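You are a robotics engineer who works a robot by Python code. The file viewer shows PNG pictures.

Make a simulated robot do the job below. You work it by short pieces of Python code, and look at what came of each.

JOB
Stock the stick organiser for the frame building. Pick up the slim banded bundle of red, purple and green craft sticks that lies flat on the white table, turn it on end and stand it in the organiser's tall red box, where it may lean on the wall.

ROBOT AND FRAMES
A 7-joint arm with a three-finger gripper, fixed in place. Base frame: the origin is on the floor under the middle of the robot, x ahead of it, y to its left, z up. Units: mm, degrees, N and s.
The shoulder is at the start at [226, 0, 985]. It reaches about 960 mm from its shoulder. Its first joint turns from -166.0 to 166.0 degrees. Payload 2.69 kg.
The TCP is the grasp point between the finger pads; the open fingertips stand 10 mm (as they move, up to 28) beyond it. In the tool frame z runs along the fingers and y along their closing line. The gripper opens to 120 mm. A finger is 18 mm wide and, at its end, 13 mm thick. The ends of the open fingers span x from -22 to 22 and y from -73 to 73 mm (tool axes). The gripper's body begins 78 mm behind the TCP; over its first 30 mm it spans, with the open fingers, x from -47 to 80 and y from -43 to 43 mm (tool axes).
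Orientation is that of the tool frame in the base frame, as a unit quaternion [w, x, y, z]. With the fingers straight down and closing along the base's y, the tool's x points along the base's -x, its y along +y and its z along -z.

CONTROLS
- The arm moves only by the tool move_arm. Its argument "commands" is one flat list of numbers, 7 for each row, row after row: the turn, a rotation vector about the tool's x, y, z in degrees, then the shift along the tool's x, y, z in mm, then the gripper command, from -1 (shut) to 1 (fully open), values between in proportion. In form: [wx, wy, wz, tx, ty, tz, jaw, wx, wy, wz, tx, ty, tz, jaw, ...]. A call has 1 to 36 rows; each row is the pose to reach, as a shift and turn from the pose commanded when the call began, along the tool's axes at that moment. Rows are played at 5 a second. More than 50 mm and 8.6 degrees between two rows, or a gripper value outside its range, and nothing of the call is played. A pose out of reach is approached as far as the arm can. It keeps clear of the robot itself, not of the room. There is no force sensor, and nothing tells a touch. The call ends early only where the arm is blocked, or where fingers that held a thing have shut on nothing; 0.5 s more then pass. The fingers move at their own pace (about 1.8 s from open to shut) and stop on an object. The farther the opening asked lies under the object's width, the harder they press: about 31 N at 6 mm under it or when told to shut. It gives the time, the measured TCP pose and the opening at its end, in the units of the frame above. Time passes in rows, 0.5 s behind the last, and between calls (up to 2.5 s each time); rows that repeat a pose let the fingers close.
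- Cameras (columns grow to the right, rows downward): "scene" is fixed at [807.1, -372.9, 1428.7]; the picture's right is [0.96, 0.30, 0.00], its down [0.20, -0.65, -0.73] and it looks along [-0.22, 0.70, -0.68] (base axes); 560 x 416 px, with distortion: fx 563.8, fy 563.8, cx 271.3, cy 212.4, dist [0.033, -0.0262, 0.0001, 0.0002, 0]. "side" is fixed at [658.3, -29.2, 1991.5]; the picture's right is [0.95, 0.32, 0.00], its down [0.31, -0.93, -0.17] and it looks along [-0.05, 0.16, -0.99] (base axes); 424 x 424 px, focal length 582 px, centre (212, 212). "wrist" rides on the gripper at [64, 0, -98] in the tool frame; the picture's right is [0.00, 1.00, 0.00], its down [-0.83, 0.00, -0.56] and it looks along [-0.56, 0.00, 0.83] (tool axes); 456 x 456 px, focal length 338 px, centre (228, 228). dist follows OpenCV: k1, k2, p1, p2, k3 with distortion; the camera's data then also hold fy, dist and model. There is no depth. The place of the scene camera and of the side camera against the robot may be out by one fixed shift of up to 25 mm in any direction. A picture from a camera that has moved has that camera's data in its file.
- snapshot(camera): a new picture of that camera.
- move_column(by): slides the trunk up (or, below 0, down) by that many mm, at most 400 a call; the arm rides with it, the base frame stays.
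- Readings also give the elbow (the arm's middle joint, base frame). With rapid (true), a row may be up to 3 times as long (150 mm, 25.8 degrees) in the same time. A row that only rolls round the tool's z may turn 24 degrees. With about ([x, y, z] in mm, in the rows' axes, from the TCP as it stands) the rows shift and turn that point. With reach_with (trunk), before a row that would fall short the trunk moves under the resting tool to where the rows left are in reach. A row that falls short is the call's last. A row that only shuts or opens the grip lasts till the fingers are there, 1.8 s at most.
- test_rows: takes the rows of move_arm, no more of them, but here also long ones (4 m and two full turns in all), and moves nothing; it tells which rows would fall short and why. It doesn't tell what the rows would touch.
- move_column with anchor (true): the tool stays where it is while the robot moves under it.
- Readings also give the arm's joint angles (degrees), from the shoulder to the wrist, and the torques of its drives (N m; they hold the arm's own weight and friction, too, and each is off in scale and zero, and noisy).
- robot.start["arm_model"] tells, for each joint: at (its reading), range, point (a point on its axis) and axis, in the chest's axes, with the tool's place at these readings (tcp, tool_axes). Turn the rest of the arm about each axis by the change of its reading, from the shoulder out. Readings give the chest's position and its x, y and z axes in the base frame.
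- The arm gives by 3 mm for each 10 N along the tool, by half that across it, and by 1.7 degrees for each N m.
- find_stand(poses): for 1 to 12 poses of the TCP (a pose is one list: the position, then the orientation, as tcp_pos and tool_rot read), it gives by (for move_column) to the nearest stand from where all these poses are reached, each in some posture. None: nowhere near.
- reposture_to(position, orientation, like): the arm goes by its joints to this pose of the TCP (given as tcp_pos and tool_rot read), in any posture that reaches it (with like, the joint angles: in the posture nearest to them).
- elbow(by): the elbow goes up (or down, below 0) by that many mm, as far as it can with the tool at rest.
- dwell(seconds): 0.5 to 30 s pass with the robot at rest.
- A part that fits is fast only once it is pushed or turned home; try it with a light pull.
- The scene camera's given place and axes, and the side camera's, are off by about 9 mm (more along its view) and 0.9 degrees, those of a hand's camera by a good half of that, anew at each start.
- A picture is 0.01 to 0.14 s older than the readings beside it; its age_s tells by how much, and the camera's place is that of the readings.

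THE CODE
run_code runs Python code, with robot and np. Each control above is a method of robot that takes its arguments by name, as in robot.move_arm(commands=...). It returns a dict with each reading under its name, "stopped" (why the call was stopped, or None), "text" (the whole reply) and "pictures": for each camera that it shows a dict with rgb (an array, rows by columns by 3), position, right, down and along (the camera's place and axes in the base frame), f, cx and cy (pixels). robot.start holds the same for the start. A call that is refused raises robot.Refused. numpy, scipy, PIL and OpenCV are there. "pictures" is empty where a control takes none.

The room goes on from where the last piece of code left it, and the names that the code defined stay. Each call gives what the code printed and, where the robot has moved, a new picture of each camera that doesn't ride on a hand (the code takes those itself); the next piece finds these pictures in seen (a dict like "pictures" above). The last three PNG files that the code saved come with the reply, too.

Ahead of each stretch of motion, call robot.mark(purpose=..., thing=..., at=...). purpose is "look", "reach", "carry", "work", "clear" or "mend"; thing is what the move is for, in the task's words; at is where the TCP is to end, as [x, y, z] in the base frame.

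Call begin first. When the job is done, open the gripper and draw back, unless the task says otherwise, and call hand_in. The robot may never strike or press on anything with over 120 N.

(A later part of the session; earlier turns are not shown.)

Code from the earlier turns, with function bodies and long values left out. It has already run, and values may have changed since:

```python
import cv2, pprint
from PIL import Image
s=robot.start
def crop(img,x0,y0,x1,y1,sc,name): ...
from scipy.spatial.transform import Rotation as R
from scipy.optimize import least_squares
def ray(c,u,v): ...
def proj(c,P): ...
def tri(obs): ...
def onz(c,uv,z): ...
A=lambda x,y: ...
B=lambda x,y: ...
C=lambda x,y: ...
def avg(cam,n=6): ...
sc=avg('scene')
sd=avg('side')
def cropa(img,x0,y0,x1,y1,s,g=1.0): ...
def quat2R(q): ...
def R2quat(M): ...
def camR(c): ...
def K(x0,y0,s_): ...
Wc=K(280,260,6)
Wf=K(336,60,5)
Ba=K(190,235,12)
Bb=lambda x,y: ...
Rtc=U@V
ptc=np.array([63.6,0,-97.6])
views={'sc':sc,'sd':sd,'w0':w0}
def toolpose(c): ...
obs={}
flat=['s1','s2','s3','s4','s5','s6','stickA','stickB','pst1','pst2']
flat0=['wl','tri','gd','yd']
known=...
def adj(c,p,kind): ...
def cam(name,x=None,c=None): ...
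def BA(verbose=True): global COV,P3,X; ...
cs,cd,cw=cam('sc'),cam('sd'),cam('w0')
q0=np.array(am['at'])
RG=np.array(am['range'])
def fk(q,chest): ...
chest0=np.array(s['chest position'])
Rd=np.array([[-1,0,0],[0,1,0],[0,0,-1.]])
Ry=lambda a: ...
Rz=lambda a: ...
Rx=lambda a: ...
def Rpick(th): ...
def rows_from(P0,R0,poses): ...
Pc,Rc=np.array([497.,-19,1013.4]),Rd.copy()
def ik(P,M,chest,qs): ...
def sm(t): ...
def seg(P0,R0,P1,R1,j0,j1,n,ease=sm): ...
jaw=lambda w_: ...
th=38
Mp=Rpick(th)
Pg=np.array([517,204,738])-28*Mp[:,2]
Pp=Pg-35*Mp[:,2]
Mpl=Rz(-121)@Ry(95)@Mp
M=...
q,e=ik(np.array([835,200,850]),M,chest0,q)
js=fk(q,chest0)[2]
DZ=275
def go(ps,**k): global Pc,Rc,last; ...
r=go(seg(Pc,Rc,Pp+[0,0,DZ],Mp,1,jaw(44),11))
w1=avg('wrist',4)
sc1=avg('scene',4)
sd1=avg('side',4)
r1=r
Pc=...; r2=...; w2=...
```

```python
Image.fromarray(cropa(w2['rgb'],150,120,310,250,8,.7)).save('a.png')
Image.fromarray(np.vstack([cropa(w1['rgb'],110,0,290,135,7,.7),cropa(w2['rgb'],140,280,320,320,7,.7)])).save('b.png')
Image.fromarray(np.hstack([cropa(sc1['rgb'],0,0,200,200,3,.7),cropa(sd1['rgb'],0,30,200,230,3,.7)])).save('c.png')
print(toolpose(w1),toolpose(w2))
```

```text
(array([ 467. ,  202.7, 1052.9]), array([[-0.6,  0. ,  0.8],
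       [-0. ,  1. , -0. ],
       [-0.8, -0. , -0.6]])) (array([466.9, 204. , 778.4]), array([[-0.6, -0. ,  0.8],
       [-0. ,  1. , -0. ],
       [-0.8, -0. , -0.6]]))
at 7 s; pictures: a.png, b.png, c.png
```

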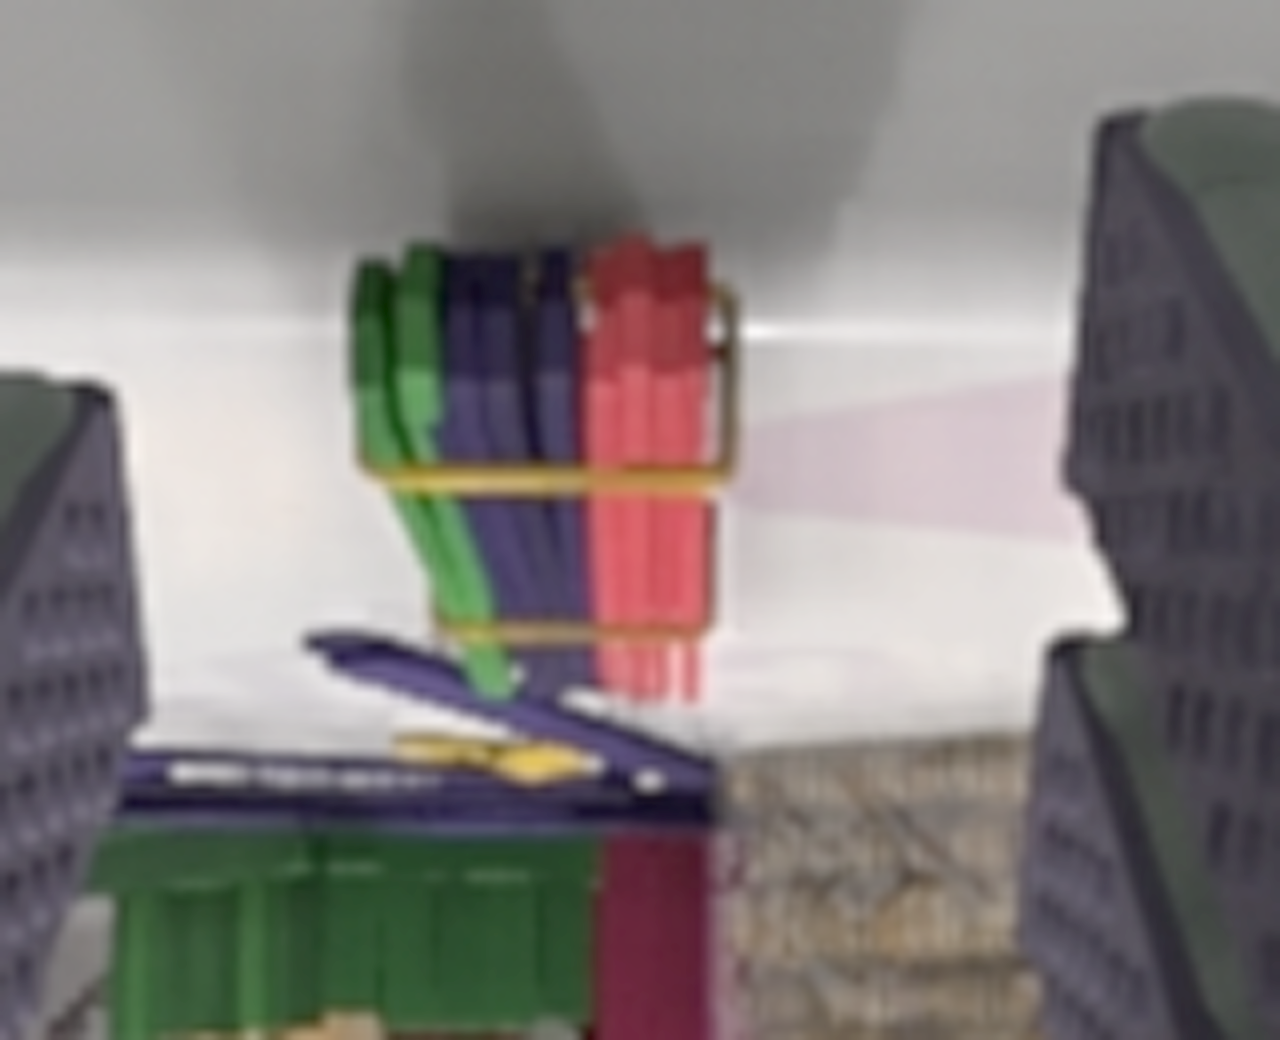

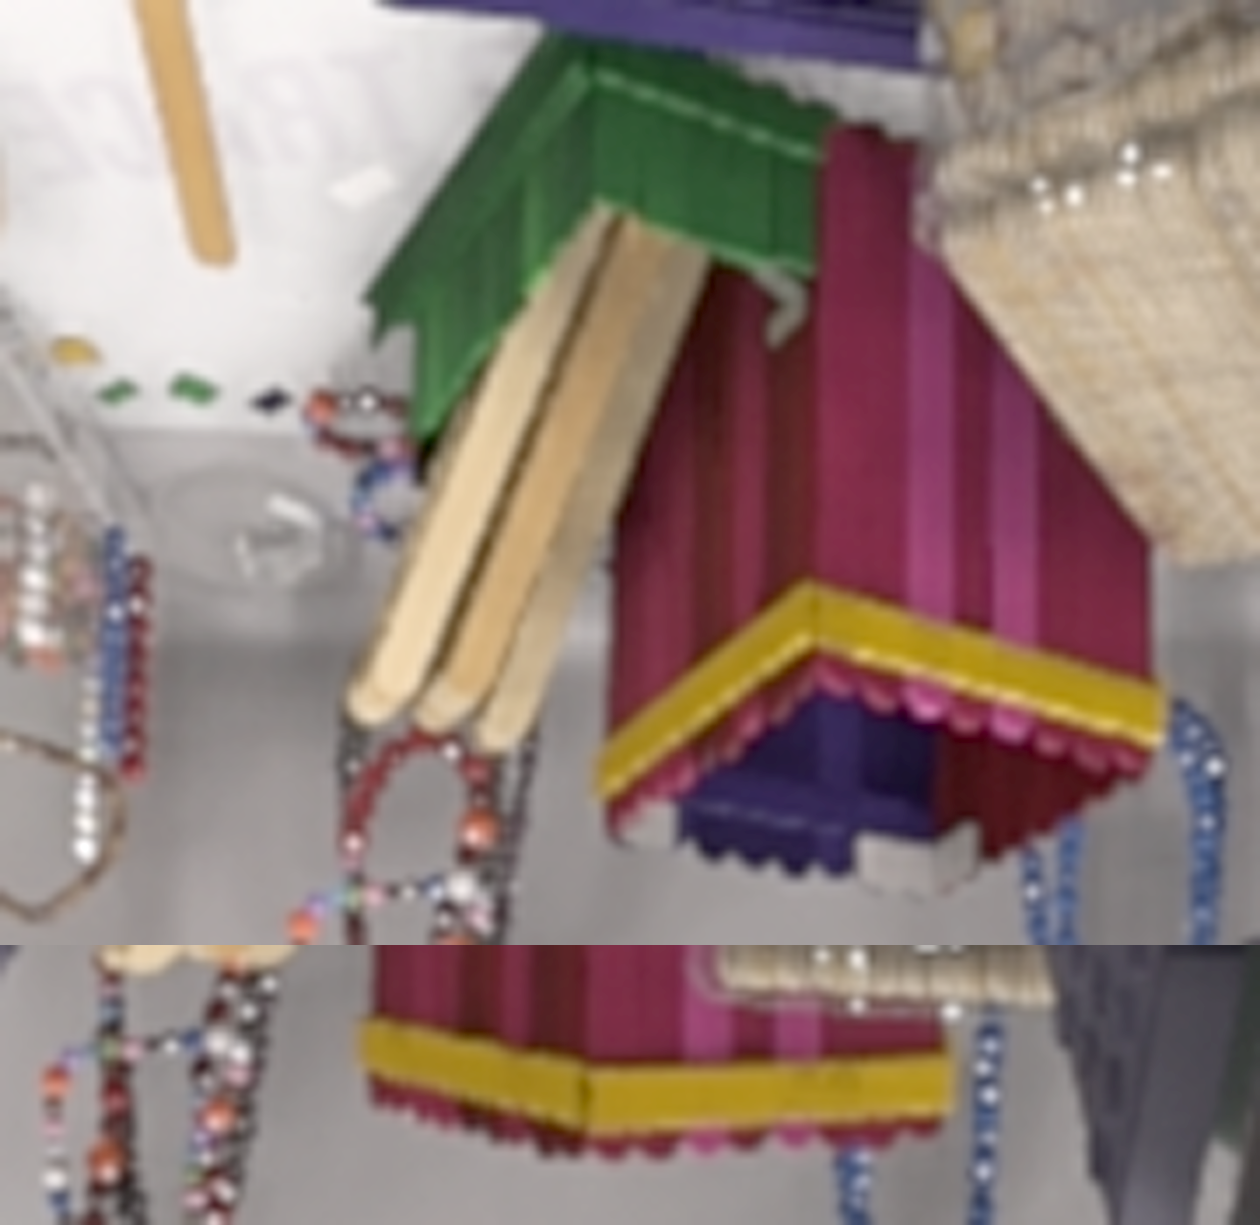

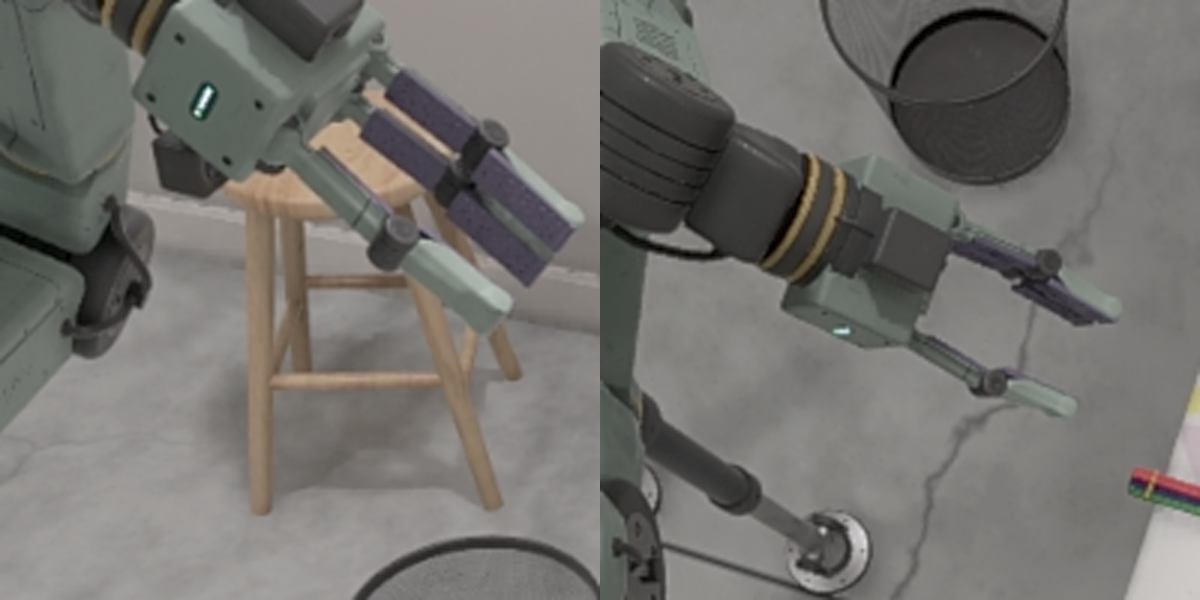

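```python
W2a=K(150,120,8);W1b=K(110,0,7);W2b=lambda x,y:K(140,280,7)(x,y-945);S1=K(0,0,3);D1=lambda x,y:K(0,30,3)(x-600,y);S2=K(150,210,8);D2=lambda x,y:K(130,160,10)(x,y-640)
views['w1']=w1;views['w2']=w2
obs['yFL'].update(w1=W1b(817,645),w2=W2b(586,1130))
obs['yFR'].update(w1=W1b(599,797),w2=W2b(362,1070))
obs['yBL']={'w1':W1b(1162,745),'w2':W2b(953,1110),'w0':Wc(1030,674)}
obs['boxBR']['w1']=W1b(935,890)
obs['greenFR']['w1']=W1b(366,298)
obs['gd']['w1']=W1b(192,389);obs['yd']['w1']=W1b(75,351);obs['stickB']['w1']=W1b(216,262)
obs['band1g']['w2']=W2a(370,474);obs['band1r']['w2']=W2a(726,480);obs['band2g']['w2']=W2a(440,629);obs['band2r']['w2']=W2a(709,633)
# known: view, toolview, x, side, widthclass, uv
KN=[(v,tv,p[0],np.sign(p[1]),0,uv) for v,tv,p,uv in known]
KN+=[('w2','w2',22,1,1,W2a(1099,120)),('w2','w2',4,1,1,W2a(1063,485)),('w2','w2',-4,1,1,W2a(1050,650)),('w2','w2',-22,1,1,W2a(1021,940)),('w2','w2',9,-1,1,W2a(115,392)),('w2','w2',-9,-1,1,W2a(150,715)),
('sc','w1',22,1,1,S1(528,287)),('sc','w1',4,1,1,S1(548,264)),('sc','w1',-4,1,1,S1(555,254)),('sc','w1',-22,1,1,S1(575,230)),
('sc','w2',22,1,1,S2(354,232)),('sc','w2',4,1,1,S2(398,199)),('sc','w2',-4,1,1,S2(415,184)),('sc','w2',-22,1,1,S2(458,146)),
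('sd','w1',-22,1,1,D1(1118,321)),('sd','w2',-22,1,1,D2(508,793))]
cmdpose={'w0':np.array([497,-19,1013.4]),'w1':Pp+[0,0,DZ],'w2':Pp.copy()}
readpose={'w0':s['tcp_pos'],'w1':r1['tcp_pos'],'w2':r2['tcp_pos']}
WD=[(60,10,.7,1.),(21.9,27,.7,3.)]
def TP(v,x=None):
    x=X if x is None else x
    t,Rt=toolpose(views[v]); t=(t+cmdpose[v]+np.array(readpose[v]))/3
    i=WV.index(v); d=x[30+6*i:36+6*i]
    return t+d[:3],Rt@R.from_rotvec(np.radians(d[3:])).as_matrix()
def wcam(t,Rt,x=None):
    x=X if x is None else x
    c={'f':338.3,'cx':227.5,'cy':227.5,'position':t+Rt@ptc}; c['right'],c['down'],c['along']=(Rt@Rtc).T
    return adj(c,x[12:18],1)
def cam(name,x=None):
    x=X if x is None else x
    if name[0]=='w': return wcam(*TP(name,x),x)
    c2=adj(views[name],x[0:6] if name=='sc' else x[6:12],0); c2['position']=c2['position']+x[18:21]; return c2
def BA(verbose=True):
    global X,P3,COV,WV
    names=list(obs);WV=[v for v in views if v[0]=='w'];o0=30+6*len(WV)
    x0=np.zeros(o0+3*len(names)); x0[21]=735
    for i,k in enumerate(names): x0[o0+3*i:o0+3+3*i]=tri([(views[v],uv) for v,uv in obs[k].items()])[0]
    def kres(x,cs):
        tp={v:TP(v,x) for v in WV};r=[]
        for v,tv,px,sg,wc,uv in KN:
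            t,Rt=tp[tv]; p=np.array([px,sg*(WD[wc][0]+x[22+2*wc]),WD[wc][1]+x[23+2*wc]])
            r+=list((proj(cs[v],t+Rt@p)-uv)/0.8)
        return r
    def res(x):
        cs={v:cam(v,x) for v in views}; r=[]
        for i,k in enumerate(names):
            P=x[o0+3*i:o0+3+3*i]
            for v,uv in obs[k].items(): r+=list((proj(cs[v],P)-uv)/(0.5 if v[0]=='s' else 0.7))
            if k in flat: r.append((P[2]-x[21]-1.5)/1.)
            if k in flat0: r.append((P[2]-x[21])/.7)
        r+=kres(x,cs)
        r+=list(x[0:3]/[5,5,8])+list(x[3:6]/.55)+list(x[6:9]/[5,5,8])+list(x[9:12]/.55)+list(x[12:15]/[3,3,5])+list(x[15:18]/.33)+list(x[18:21]/10)
        for i in range(4): r+=list(x[22+2*i:24+2*i]/(WD[i][2:] if i<len(WD) else 1))
        for i in range(len(WV)): r+=list(x[30+6*i:36+6*i]/[.7,.7,.7,.2,.2,.2])
        return np.array(r)
    o=least_squares(res,x0,loss='soft_l1',f_scale=1.5); X=o.x
    COV=np.linalg.inv(o.jac.T@o.jac); sdv=np.sqrt(np.diag(COV))
    P3={k:X[o0+3*i:o0+3+3*i] for i,k in enumerate(names)}
    np.set_printoptions(precision=2)
    print('cost',o.cost,len(o.fun)-len(X)); print(X[:6],X[6:12],X[12:18],X[18:30],sdv[12:30],X[30:o0].reshape(-1,6),sep='\n')
    np.set_printoptions(precision=1)
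    print(np.array(kres(X,{v:cam(v) for v in views})))
    if verbose:
        for i,k in enumerate(names):
            if len(obs[k])>3 or k[:3] in('ban','box','yBL','flo'): print(k,P3[k],sdv[o0+3*i:o0+3+3*i],[ (v,*np.round(proj(cam(v),P3[k])-uv,1).tolist()) for v,uv in obs[k].items()])
BA()
cs,cd,cw,cw2=cam('sc'),cam('sd'),cam('w0'),cam('w2'); zt=X[21]
def onx(c,uv,x):
    o,d=ray(c,*uv);return o+d*(x-o[0])/d[0]
print('ends side',[onz(cd,Bb(*p),zt+5) for p in [(172,900),(207,775),(1022,1008),(975,1155)]])
print('ends scene',[onz(cs,Ba(*p),zt+5) for p in [(120,262),(922,455),(968,350)]])
print('end wrist0',onz(cw,Wf(545,110),zt+5))
print('edge side',[onz(cd,Bb(*p),zt-4) for p in [(445,602),(383,775),(312,965),(215,1318)]])
print('edge scene',[onz(cs,Ba(*p),zt-3) for p in [(462,2),(372,168),(272,370),(143,598)]])
print('near end w2',[onx(cw2,W2a(*p),500) for p in [(354,335),(708,330),(640,292),(640,368),(640,238),(480,255)]])
print(TP('w2'))
```

```text
cost 47.60371795409581 155
[-0.47  0.2   4.69  0.39 -0.41 -0.49]
[-0.42 -0.21  1.   -0.13  0.11  0.76]
[ 2.4  -0.86  7.53  0.47 -0.4  -0.37]
[ -5.32   4.34  -7.42 739.4    0.95  -0.6    0.5   -0.12   0.    -0.
  -0.    -0.  ]
[0.46 0.67 0.91 0.2  0.18 0.1  4.45 4.84 5.12 1.58 0.32 0.89 0.18 0.92
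 1.   1.   1.   1.  ]
[[ 0.1  -0.14  0.23  0.05 -0.03 -0.09]
 [ 0.07  0.11 -0.17 -0.06 -0.    0.03]
 [-0.14  0.01 -0.03  0.11  0.12  0.09]]
[ 0.8 -0.4 -0.2  1.3 -0.4 -0.5 -0.5 -0.7 -0.4 -0.3  0.4  0.4 -0.5 -0.3
  0.3  0.4 -0.1 -0.1 -0.2  0.2  0.4 -0.2  0.4  0.   0.2  1.2 -0.1 -1.5
 -0.2 -0.1  0.1 -0.3  0.3  1.1 -0.2  0.6 -0.5  0.2  0.3 -0.2  0.5 -0.8
 -0.1  0.6 -0.2  0.1  0.3 -0.2  0.6 -0.1 -0.4  0.8  0.1  0.4]
stickB [830.7  71.1 740.1] [1.6 1.4 1.8] [('sc', 0.1, -0.7), ('sd', -0.0, 0.0), ('w0', -1.4, 0.9), ('w1', -0.1, -0.6)]
boxBL [824.2 267.8 850.8] [1.6 1.9 2.3] [('sc', -0.5, 0.0), ('sd', 0.8, 0.1)]
boxBR [889.9 225.8 853.6] [1.7 1.5 1.7] [('sc', 0.1, 0.1), ('sd', -0.2, -0.3), ('w0', -0.3, -0.3), ('w1', 0.1, 0.7)]
yFL [782.3 198.6 847.7] [1.4 1.2 1.4] [('sc', 0.2, 0.1), ('sd', 0.3, -0.5), ('w0', 0.0, -0.7), ('w1', -0.6, -0.2), ('w2', -0.1, 0.8)]
yFR [858.6 150.8 845.5] [1.6 1.4 1.6] [('sc', -0.1, -0.2), ('sd', 0.2, -0.2), ('w0', -0.7, -0.4), ('w1', -0.2, 0.7), ('w2', 0.3, -0.2)]
greenFR [842.  101.8 741.9] [1.6 1.4 1.9] [('sc', -0.0, -0.0), ('sd', -0.2, 0.3), ('w0', -0.2, -0.4), ('w1', 0.7, 0.4)]
gd [877.7  54.  740. ] [1.7 1.5 1.7] [('sd', -0.1, -0.4), ('w0', 0.2, -0.4), ('sc', 0.0, 0.6), ('w1', 0.4, 0.0)]
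band1g [514.9 190.1 750.1] [1.1 0.7 1. ] [('sc', 0.1, 0.0), ('sd', 0.0, 0.6), ('w0', 0.2, -0.2), ('w2', 0.1, 0.0)]
band2g [568.9 190.3 750. ] [1.1 0.8 1. ] [('sc', 0.0, 0.2), ('sd', -0.2, 0.7), ('w0', 0.1, -0.2), ('w2', 0.4, 0.2)]
band1r [515.6 211.1 750.2] [1.2 0.7 1. ] [('sc', -0.1, 0.0), ('sd', 0.1, 0.1), ('w2', 0.0, 0.0)]
band2r [569.3 211.1 749.8] [1.2 0.8 1.1] [('sc', 0.1, -0.5), ('sd', 0.2, -0.2), ('w2', -0.4, -0.2)]
yBL [822.3 267.8 846.7] [3.1 1.6 1.9] [('w1', -0.6, -1.2), ('w2', -0.6, -0.8), ('w0', 3.2, 1.2)]
ends side [array([499.1, 191.7, 744.4]), array([498.1, 209.6, 744.4]), array([613.3, 212.6, 744.4]), array([613.3, 191.4, 744.4])]
ends scene [array([499.2, 192.2, 744.4]), array([613.1, 192.8, 744.4]), array([613.1, 212.3, 744.4])]
end wrist0 [499.2 193.6 744.4]
edge side [array([520.5, 244.4, 735.4]), array([520. , 218.7, 735.4]), array([519. , 190.6, 735.4]), array([521.7, 140.2, 735.4])]
edge scene [array([522. , 260.1, 736.4]), array([521.8, 225.9, 736.4]), array([522.9, 186.9, 736.4]), array([522. , 144.9, 736.4])]
near end w2 [array([500. , 190.6, 746.1]), array([500. , 209.6, 745.6]), array([500. , 206. , 743.6]), array([500. , 206. , 747.7]), array([500. , 205.9, 740.6]), array([500. , 197.3, 741.6])]
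(array([466.5, 204.1, 777.6]), array([[-0.6,  0. ,  0.8],
       [-0. ,  1. , -0. ],
       [-0.8, -0. , -0.6]]))
at 7 s; pictures: none, as the robot has not moved
```

```python
Pg=np.array([497.4,200.5,759.2]); Mg=Rz(0.5)@Mp
robot.mark(purpose='reach',thing='banded bundle of craft sticks',at=[float(v) for v in Pg])
ps=seg(Pc,Rc,Pg,Mg,jaw(44),jaw(34),5)
t=robot.test_rows(commands=rows_from(Pc,Rc,ps))['text'];print(t)
if t.startswith('every'):
    r3=go(ps)
    w3=avg('wrist',4); sc3=avg('scene',4); sd3=avg('side',4)
    Image.fromarray(cropa(w3['rgb'],100,100,356,356,4,.7)).save('b.png')
    Image.fromarray(np.vstack([cropa(sc3['rgb'],150,210,290,290,8,.8),cropa(sd3['rgb'],130,160,242,225,10,.8)])).save('c.png')
    print(toolpose(w3)[0])
```

```text
every row is in reach
t: 8.4
tcp_pos: [495.8, 199.2, 759.9]
tool_rot: [0.436, -0.002, 0.9, 0.001]
width: 33.8
joint angles: [-108.9, 71.8, 31.6, 143.7, -99.8, -94.0, -28.6]
joint torques: [-0.37, 12.82, -5.19, -3.99, 0.65, 1.23, 0.13]
elbow: [128.5, 336.9, 626.5]
joints allow a turn about the tool's z of: [200.0, -90.0]
trunk travel left (down, up): [-287.0, 327.0]
chest position: [125.8, -0.4, 709.4]
chest axes: [[1.0, 0.0, 0.0], [0.0, 1.0, 0.0], [0.0, 0.0, 1.0]]
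cmd [497.4 200.5 759.2] rot err [0.2 0.3 0.2]
[495.8 199.8 760.3]
at 8 s; pictures: scene, side, b.png, c.png
```

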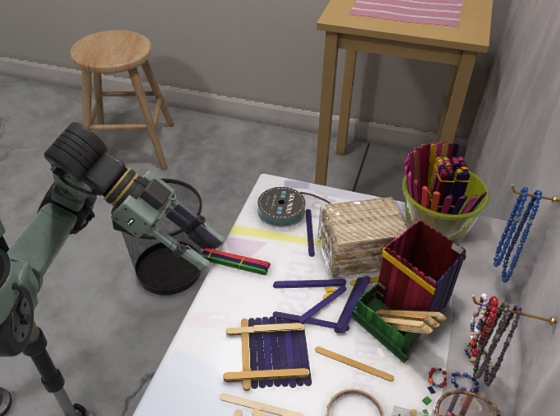

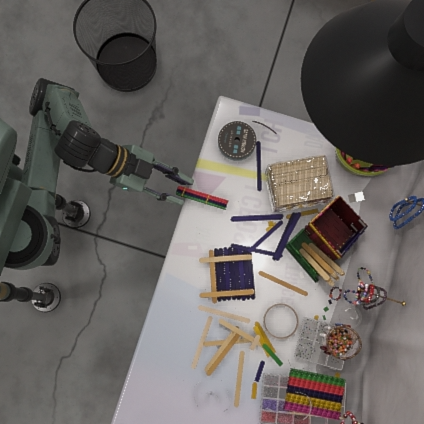

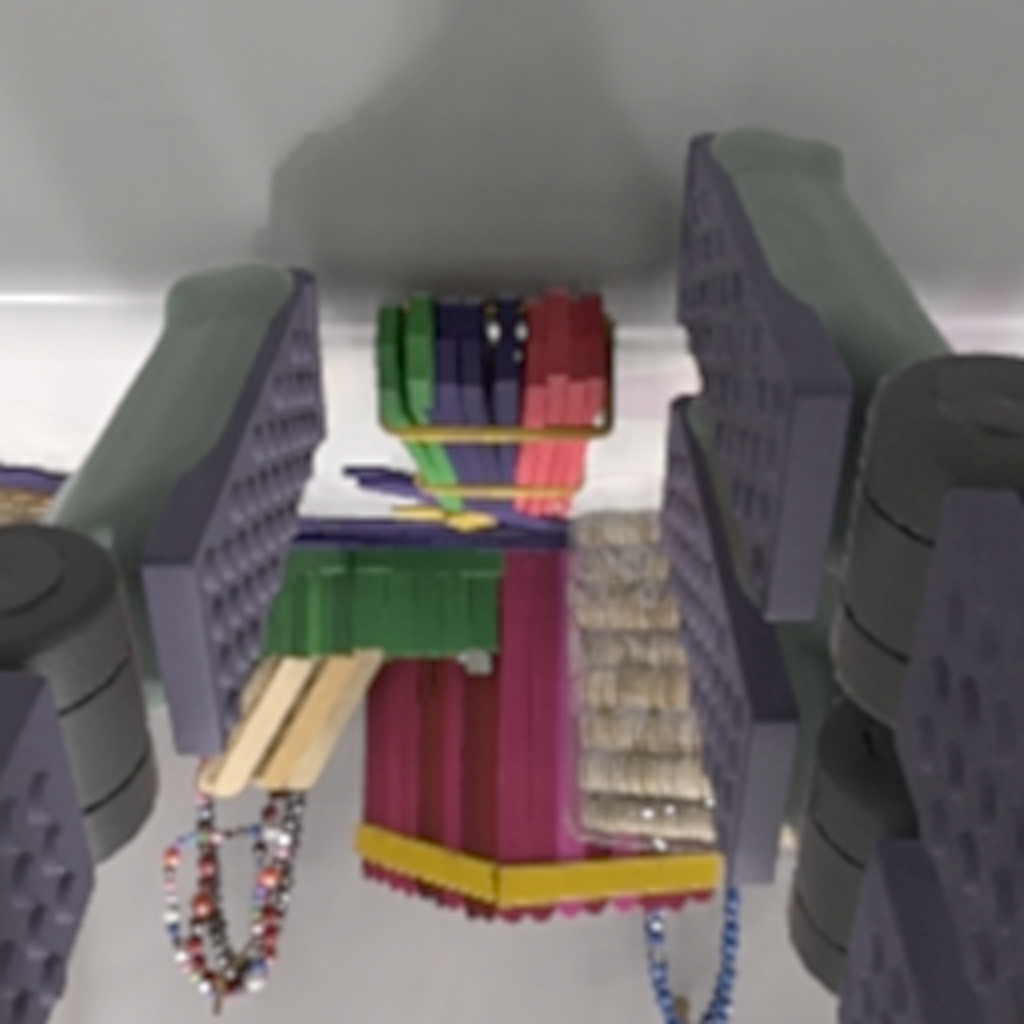

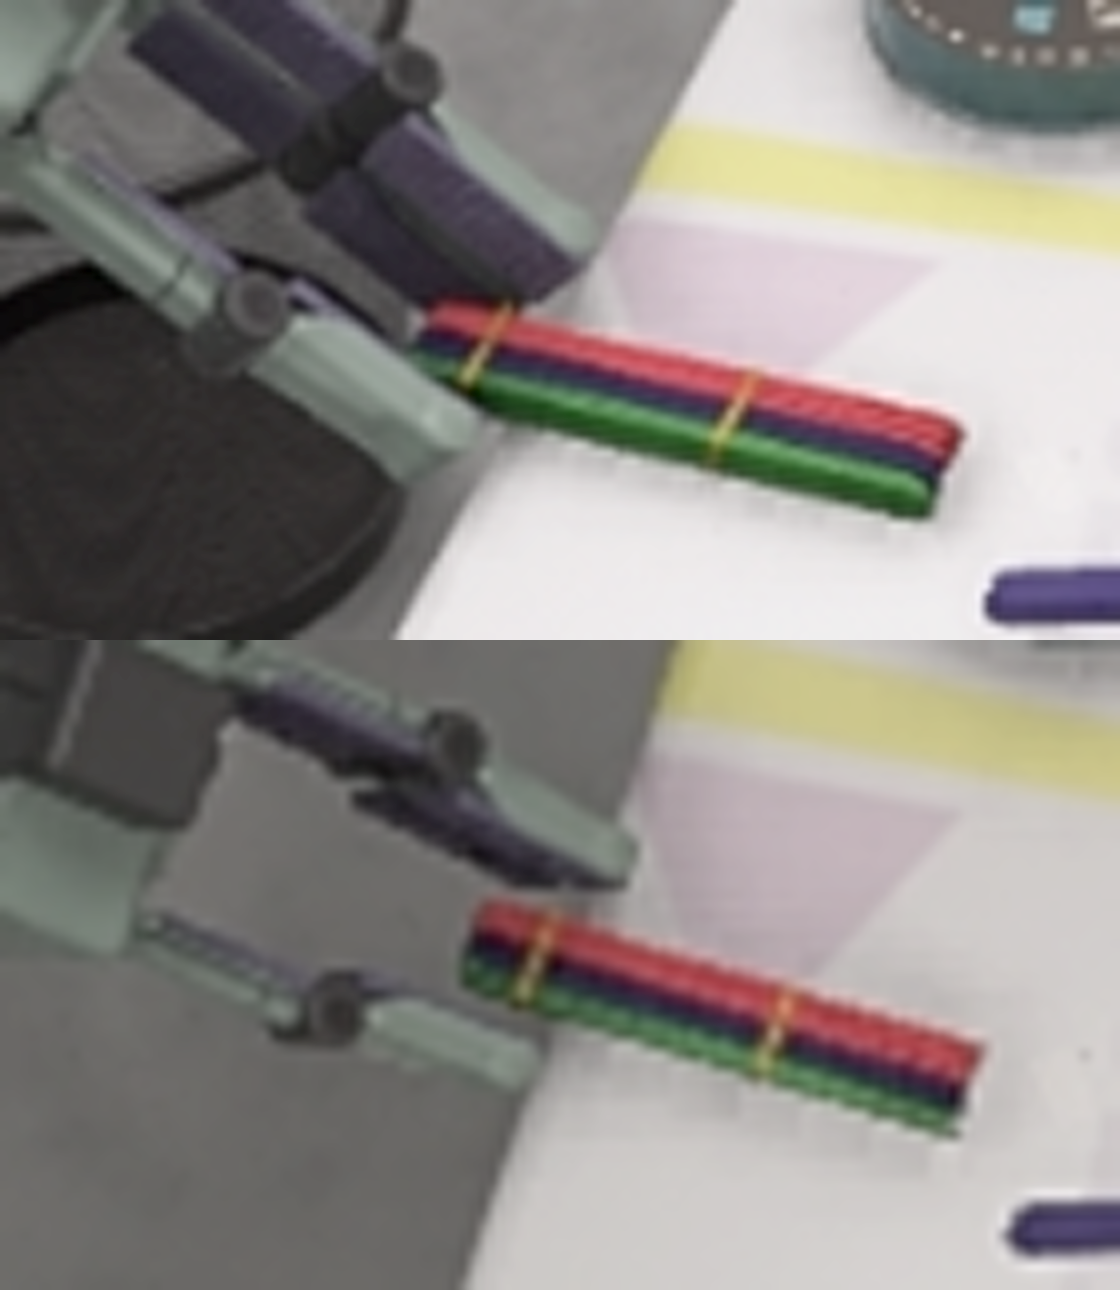

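```python
r4=go([(Pc,Rc,-1)])
w4=avg('wrist',4); sc4=avg('scene',4); sd4=avg('side',4)
Image.fromarray(cropa(w4['rgb'],100,100,356,356,4,.7)).save('b.png')
Image.fromarray(np.vstack([cropa(sc4['rgb'],150,210,290,290,8,.8),cropa(sd4['rgb'],130,160,242,225,10,.8)])).save('c.png')
ct=wcam(np.zeros(3),np.eye(3))
W3=K(100,100,4)
# tool pose from bands + box corners
def fitpose(t0,R0,pairs):
    def f(d):
        c=wcam(t0+d[:3],R0@R.from_rotvec(np.radians(d[3:])).as_matrix())
        return np.r_[np.concatenate([(proj(c,P)-uv)/.6 for P,uv in pairs]),d[:3]/1.2,d[3:]/.3]
    o=least_squares(f,np.zeros(6));d=o.x;print('fit',d,o.fun)
    return t0+d[:3],R0@R.from_rotvec(np.radians(d[3:])).as_matrix()
T3=fitpose(*toolpose(w3),[(P3['band1g'],W3(388,432)),(P3['band1r'],W3(607,433)),(P3['band2g'],W3(421,491)),(P3['band2r'],W3(577,491)),(P3['yFL'],W3(496,904)),(P3['yFR'],W3(358,858)),(P3['yBL'],W3(722,888))])
print(T3[0]); 
for p in ([499.2,200.4,745.3],[613.3,202,745]): print(T3[1].T@(p-T3[0]))
```

```text
t: 9.3
tcp_pos: [495.9, 199.3, 760.0]
tool_rot: [0.438, -0.002, 0.899, 0.001]
width: 20.4
joint angles: [-109.0, 71.5, 31.5, 143.8, -99.6, -93.9, -28.5]
joint torques: [-0.49, 13.08, -5.15, -3.66, 0.62, 1.2, 0.09]
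elbow: [130.2, 339.1, 623.9]
joints allow a turn about the tool's z of: [200.0, -90.0]
trunk travel left (down, up): [-287.0, 327.0]
chest position: [125.8, -0.4, 709.4]
chest axes: [[1.0, 0.0, 0.0], [0.0, 1.0, 0.0], [0.0, 0.0, 1.0]]
cmd [497.4 200.5 759.2] rot err [0.2 0.  0.2]
fit [ 0.2  0.7 -0.6  0.1  0.3  0.3] [-0.9 -0.4 -0.3  0.7  1.7 -0.5  0.7 -0.3  0.1  2.6  0.4 -0.6 -1.8 -1.8
  0.1  0.6 -0.5  0.3  0.9  0.9]
[496.  200.5 759.7]
[ 9.3 -0.1 11.5]
[-61.6   0.9 100.9]
at 9 s; pictures: scene, side, b.png, c.png
```

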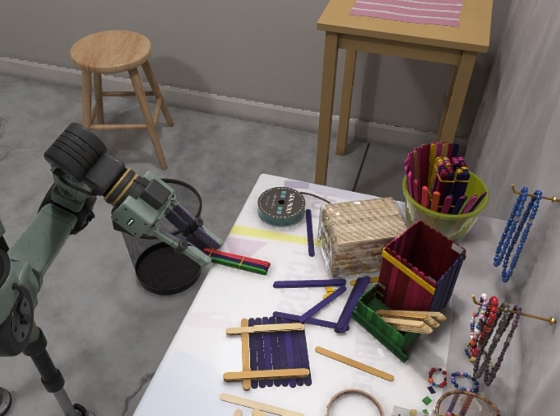

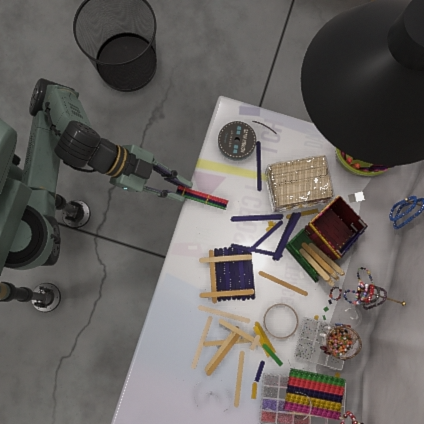

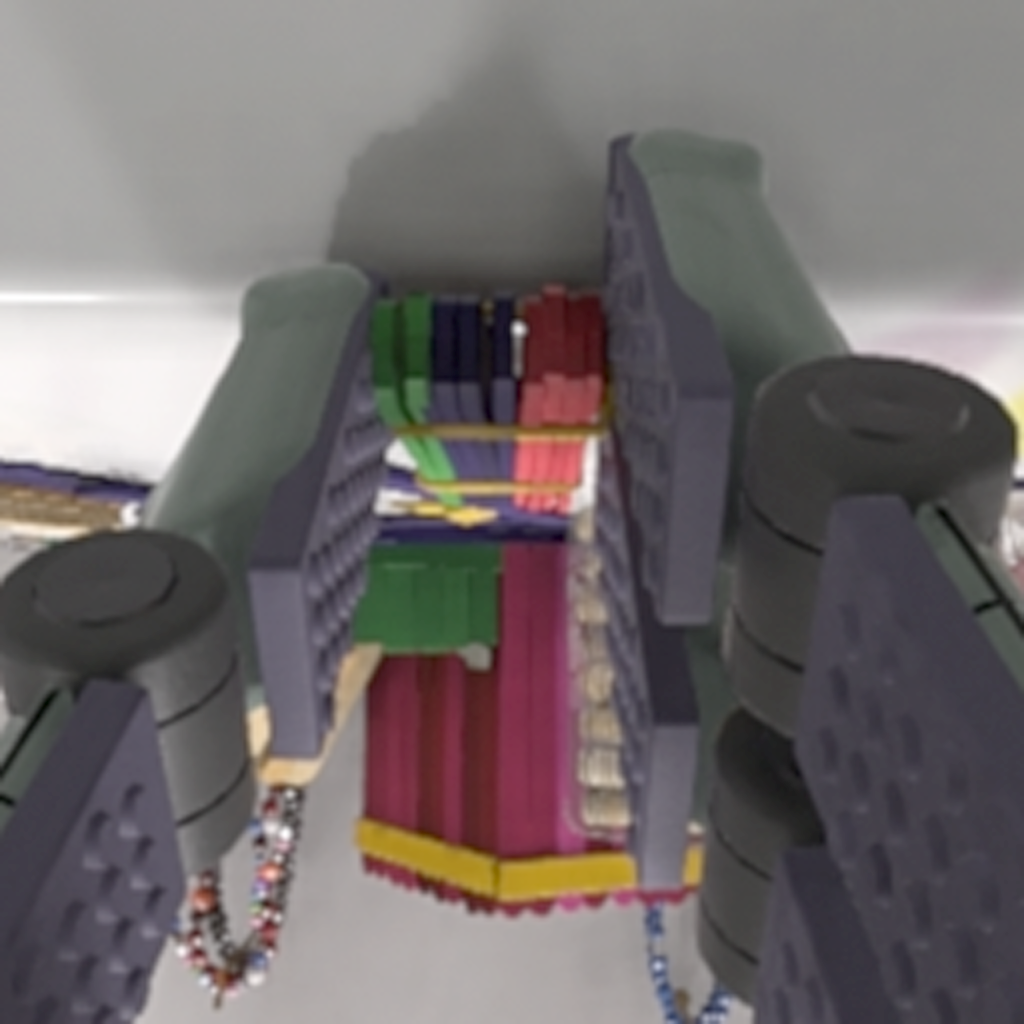

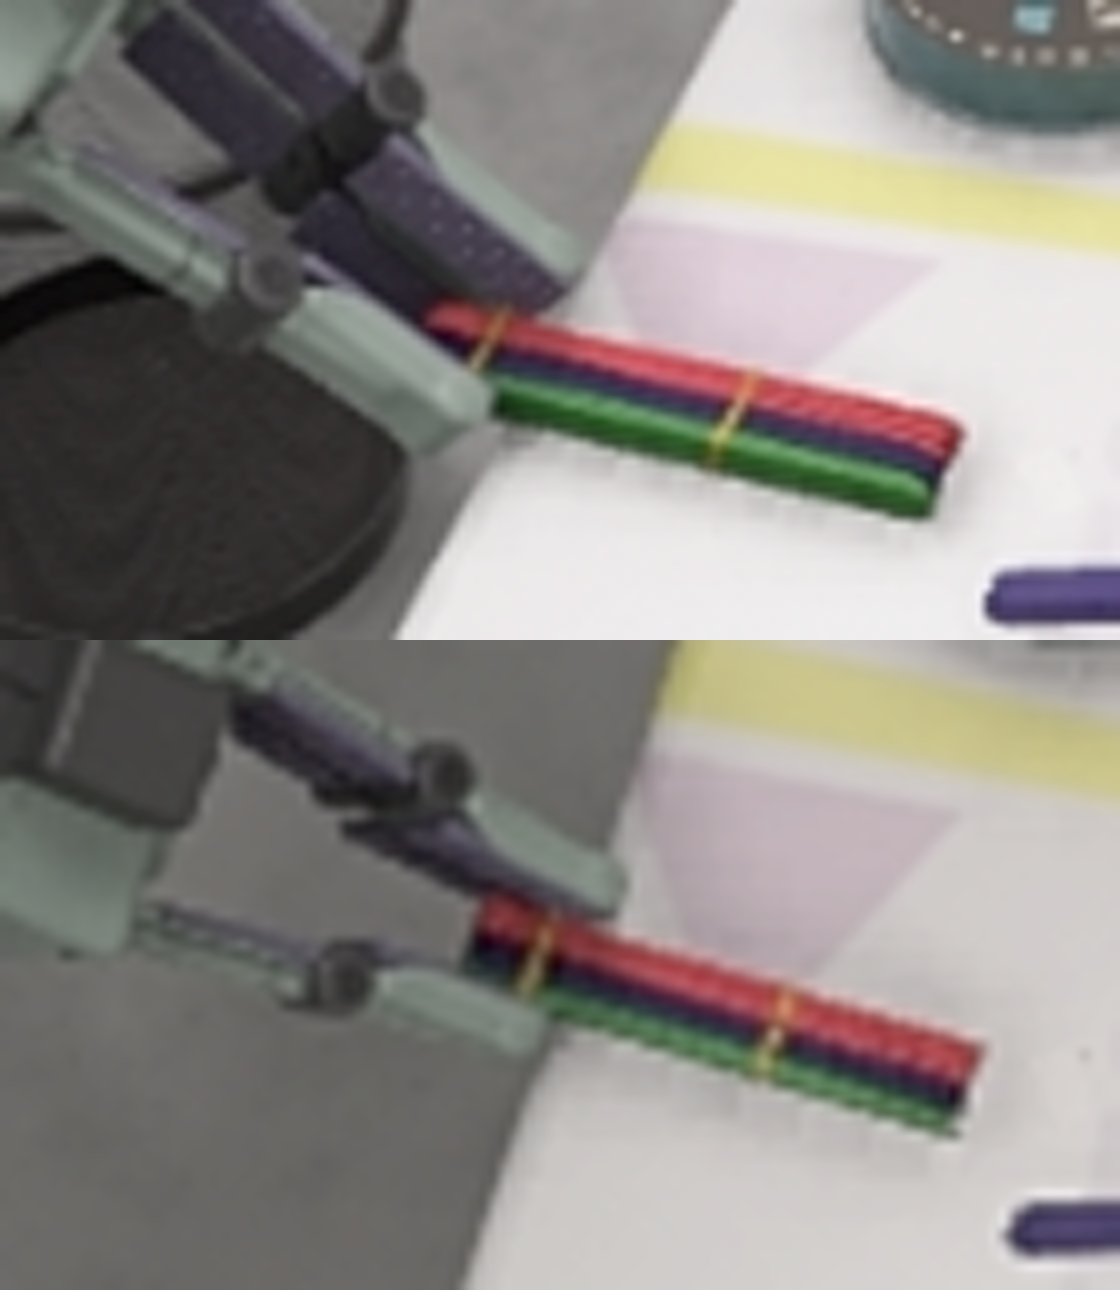

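```python
Sx=K(340,200,7);Dx=K(280,180,10);cw1=cam('w1')
zr=852.5
print('side rim',[onz(cd,Dx(*p),zr) for p in [(330,437),(612,757),(868,462),(598,172)]])
print('scene rim',[onz(cs,Sx(*p),zr) for p in [(325,322),(677,572),(876,348),(566,148)]])
print('w1 rim',[onz(cw1,W1b(*p),zr) for p in [(820,685),(612,842),(935,890),(1148,768)]])
print('w0 rim',[onz(cw,Wc(*p),zr) for p in [(785,605),(485,808),(768,888),(1056,720)]])
print('rim tri FL',tri([(cs,Sx(325,322)),(cd,Dx(330,437)),(cw1,W1b(820,685)),(cw2,W2b(588,1156))]))
print('floor side',[onz(cd,Dx(*p),zt+3) for p in [(513,285),(735,520),(585,365),(615,395),(713,505),(637,636),(602,668)]])
print('outer bottom',onz(cd,Dx(252,465),zt),onz(cd,Dx(540,800),zt),onz(cw1,W1b(828,122),zt))
def boxpts(c,a,L,Wd,z):
    e1=np.array([np.cos(np.radians(a)),np.sin(np.radians(a)),0]);e2=np.array([-e1[1],e1[0],0])
    return np.array([np.r_[c,z]+i*L/2*e1+j*Wd/2*e2 for i,j in[(-1,-1),(1,-1),(1,1),(-1,1)]])
def overlay(c,img,x0,y0,x1,y1,s_,polys,g=.6):
    im=cropa(img,x0,y0,x1,y1,s_,g).copy()
    for P,col in polys:
        uv=(proj(c,P)-[x0,y0]+.5)*s_-.5
        cv2.polylines(im,[np.round(uv).astype(np.int32)],True,col,1,cv2.LINE_AA)
    return im
bx=([838.,212.5],-31.5,83,79)
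pl=[(boxpts(*bx,zr),(0,255,0)),(boxpts(*bx,zt+3),(0,255,255))]
Image.fromarray(overlay(cd,sd['rgb'],290,185,380,275,11,pl)).save('a.png')
Image.fromarray(overlay(cs,sc['rgb'],360,205,480,335,8,pl)).save('b.png')
Image.fromarray(overlay(cw1,w1['rgb'],170,0,300,135,7,pl)).save('c.png')
```

```text
side rim [array([787.9, 198. , 852.5]), array([857.6, 154.2, 852.5]), array([889.8, 225.4, 852.5]), array([823.7, 265.1, 852.5])]
scene rim [array([785.6, 201.2, 852.5]), array([858.2, 157.2, 852.5]), array([889.4, 227.6, 852.5]), array([824.8, 266.5, 852.5])]
w1 rim [array([789. , 199.9, 852.5]), array([863.6, 153.5, 852.5]), array([889.8, 225.5, 852.5]), array([824. , 266.1, 852.5])]
w0 rim [array([789.7, 200.3, 852.5]), array([862.2, 156.9, 852.5]), array([892.6, 227.5, 852.5]), array([827. , 267.9, 852.5])]
rim tri FL (array([786.9, 199.2, 853. ]), [array([0.8, 1. ]), array([-0.3, -0.8]), array([-0.6, -0.4]), array([0.1, 0.8])])
floor side [array([829.6, 263.7, 742.4]), array([889. , 228.8, 742.4]), array([849.2, 251.5, 742.4]), array([857.1, 247.2, 742.4]), array([883.6, 230.5, 742.4]), array([875.7, 198.3, 742.4]), array([870.4, 189.4, 742.4])]
outer bottom [787.2 209.3 739.4] [865.9 158.5 739.4] [790.  200.2 739.4]
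at 9 s; pictures: a.png, b.png, c.png
```

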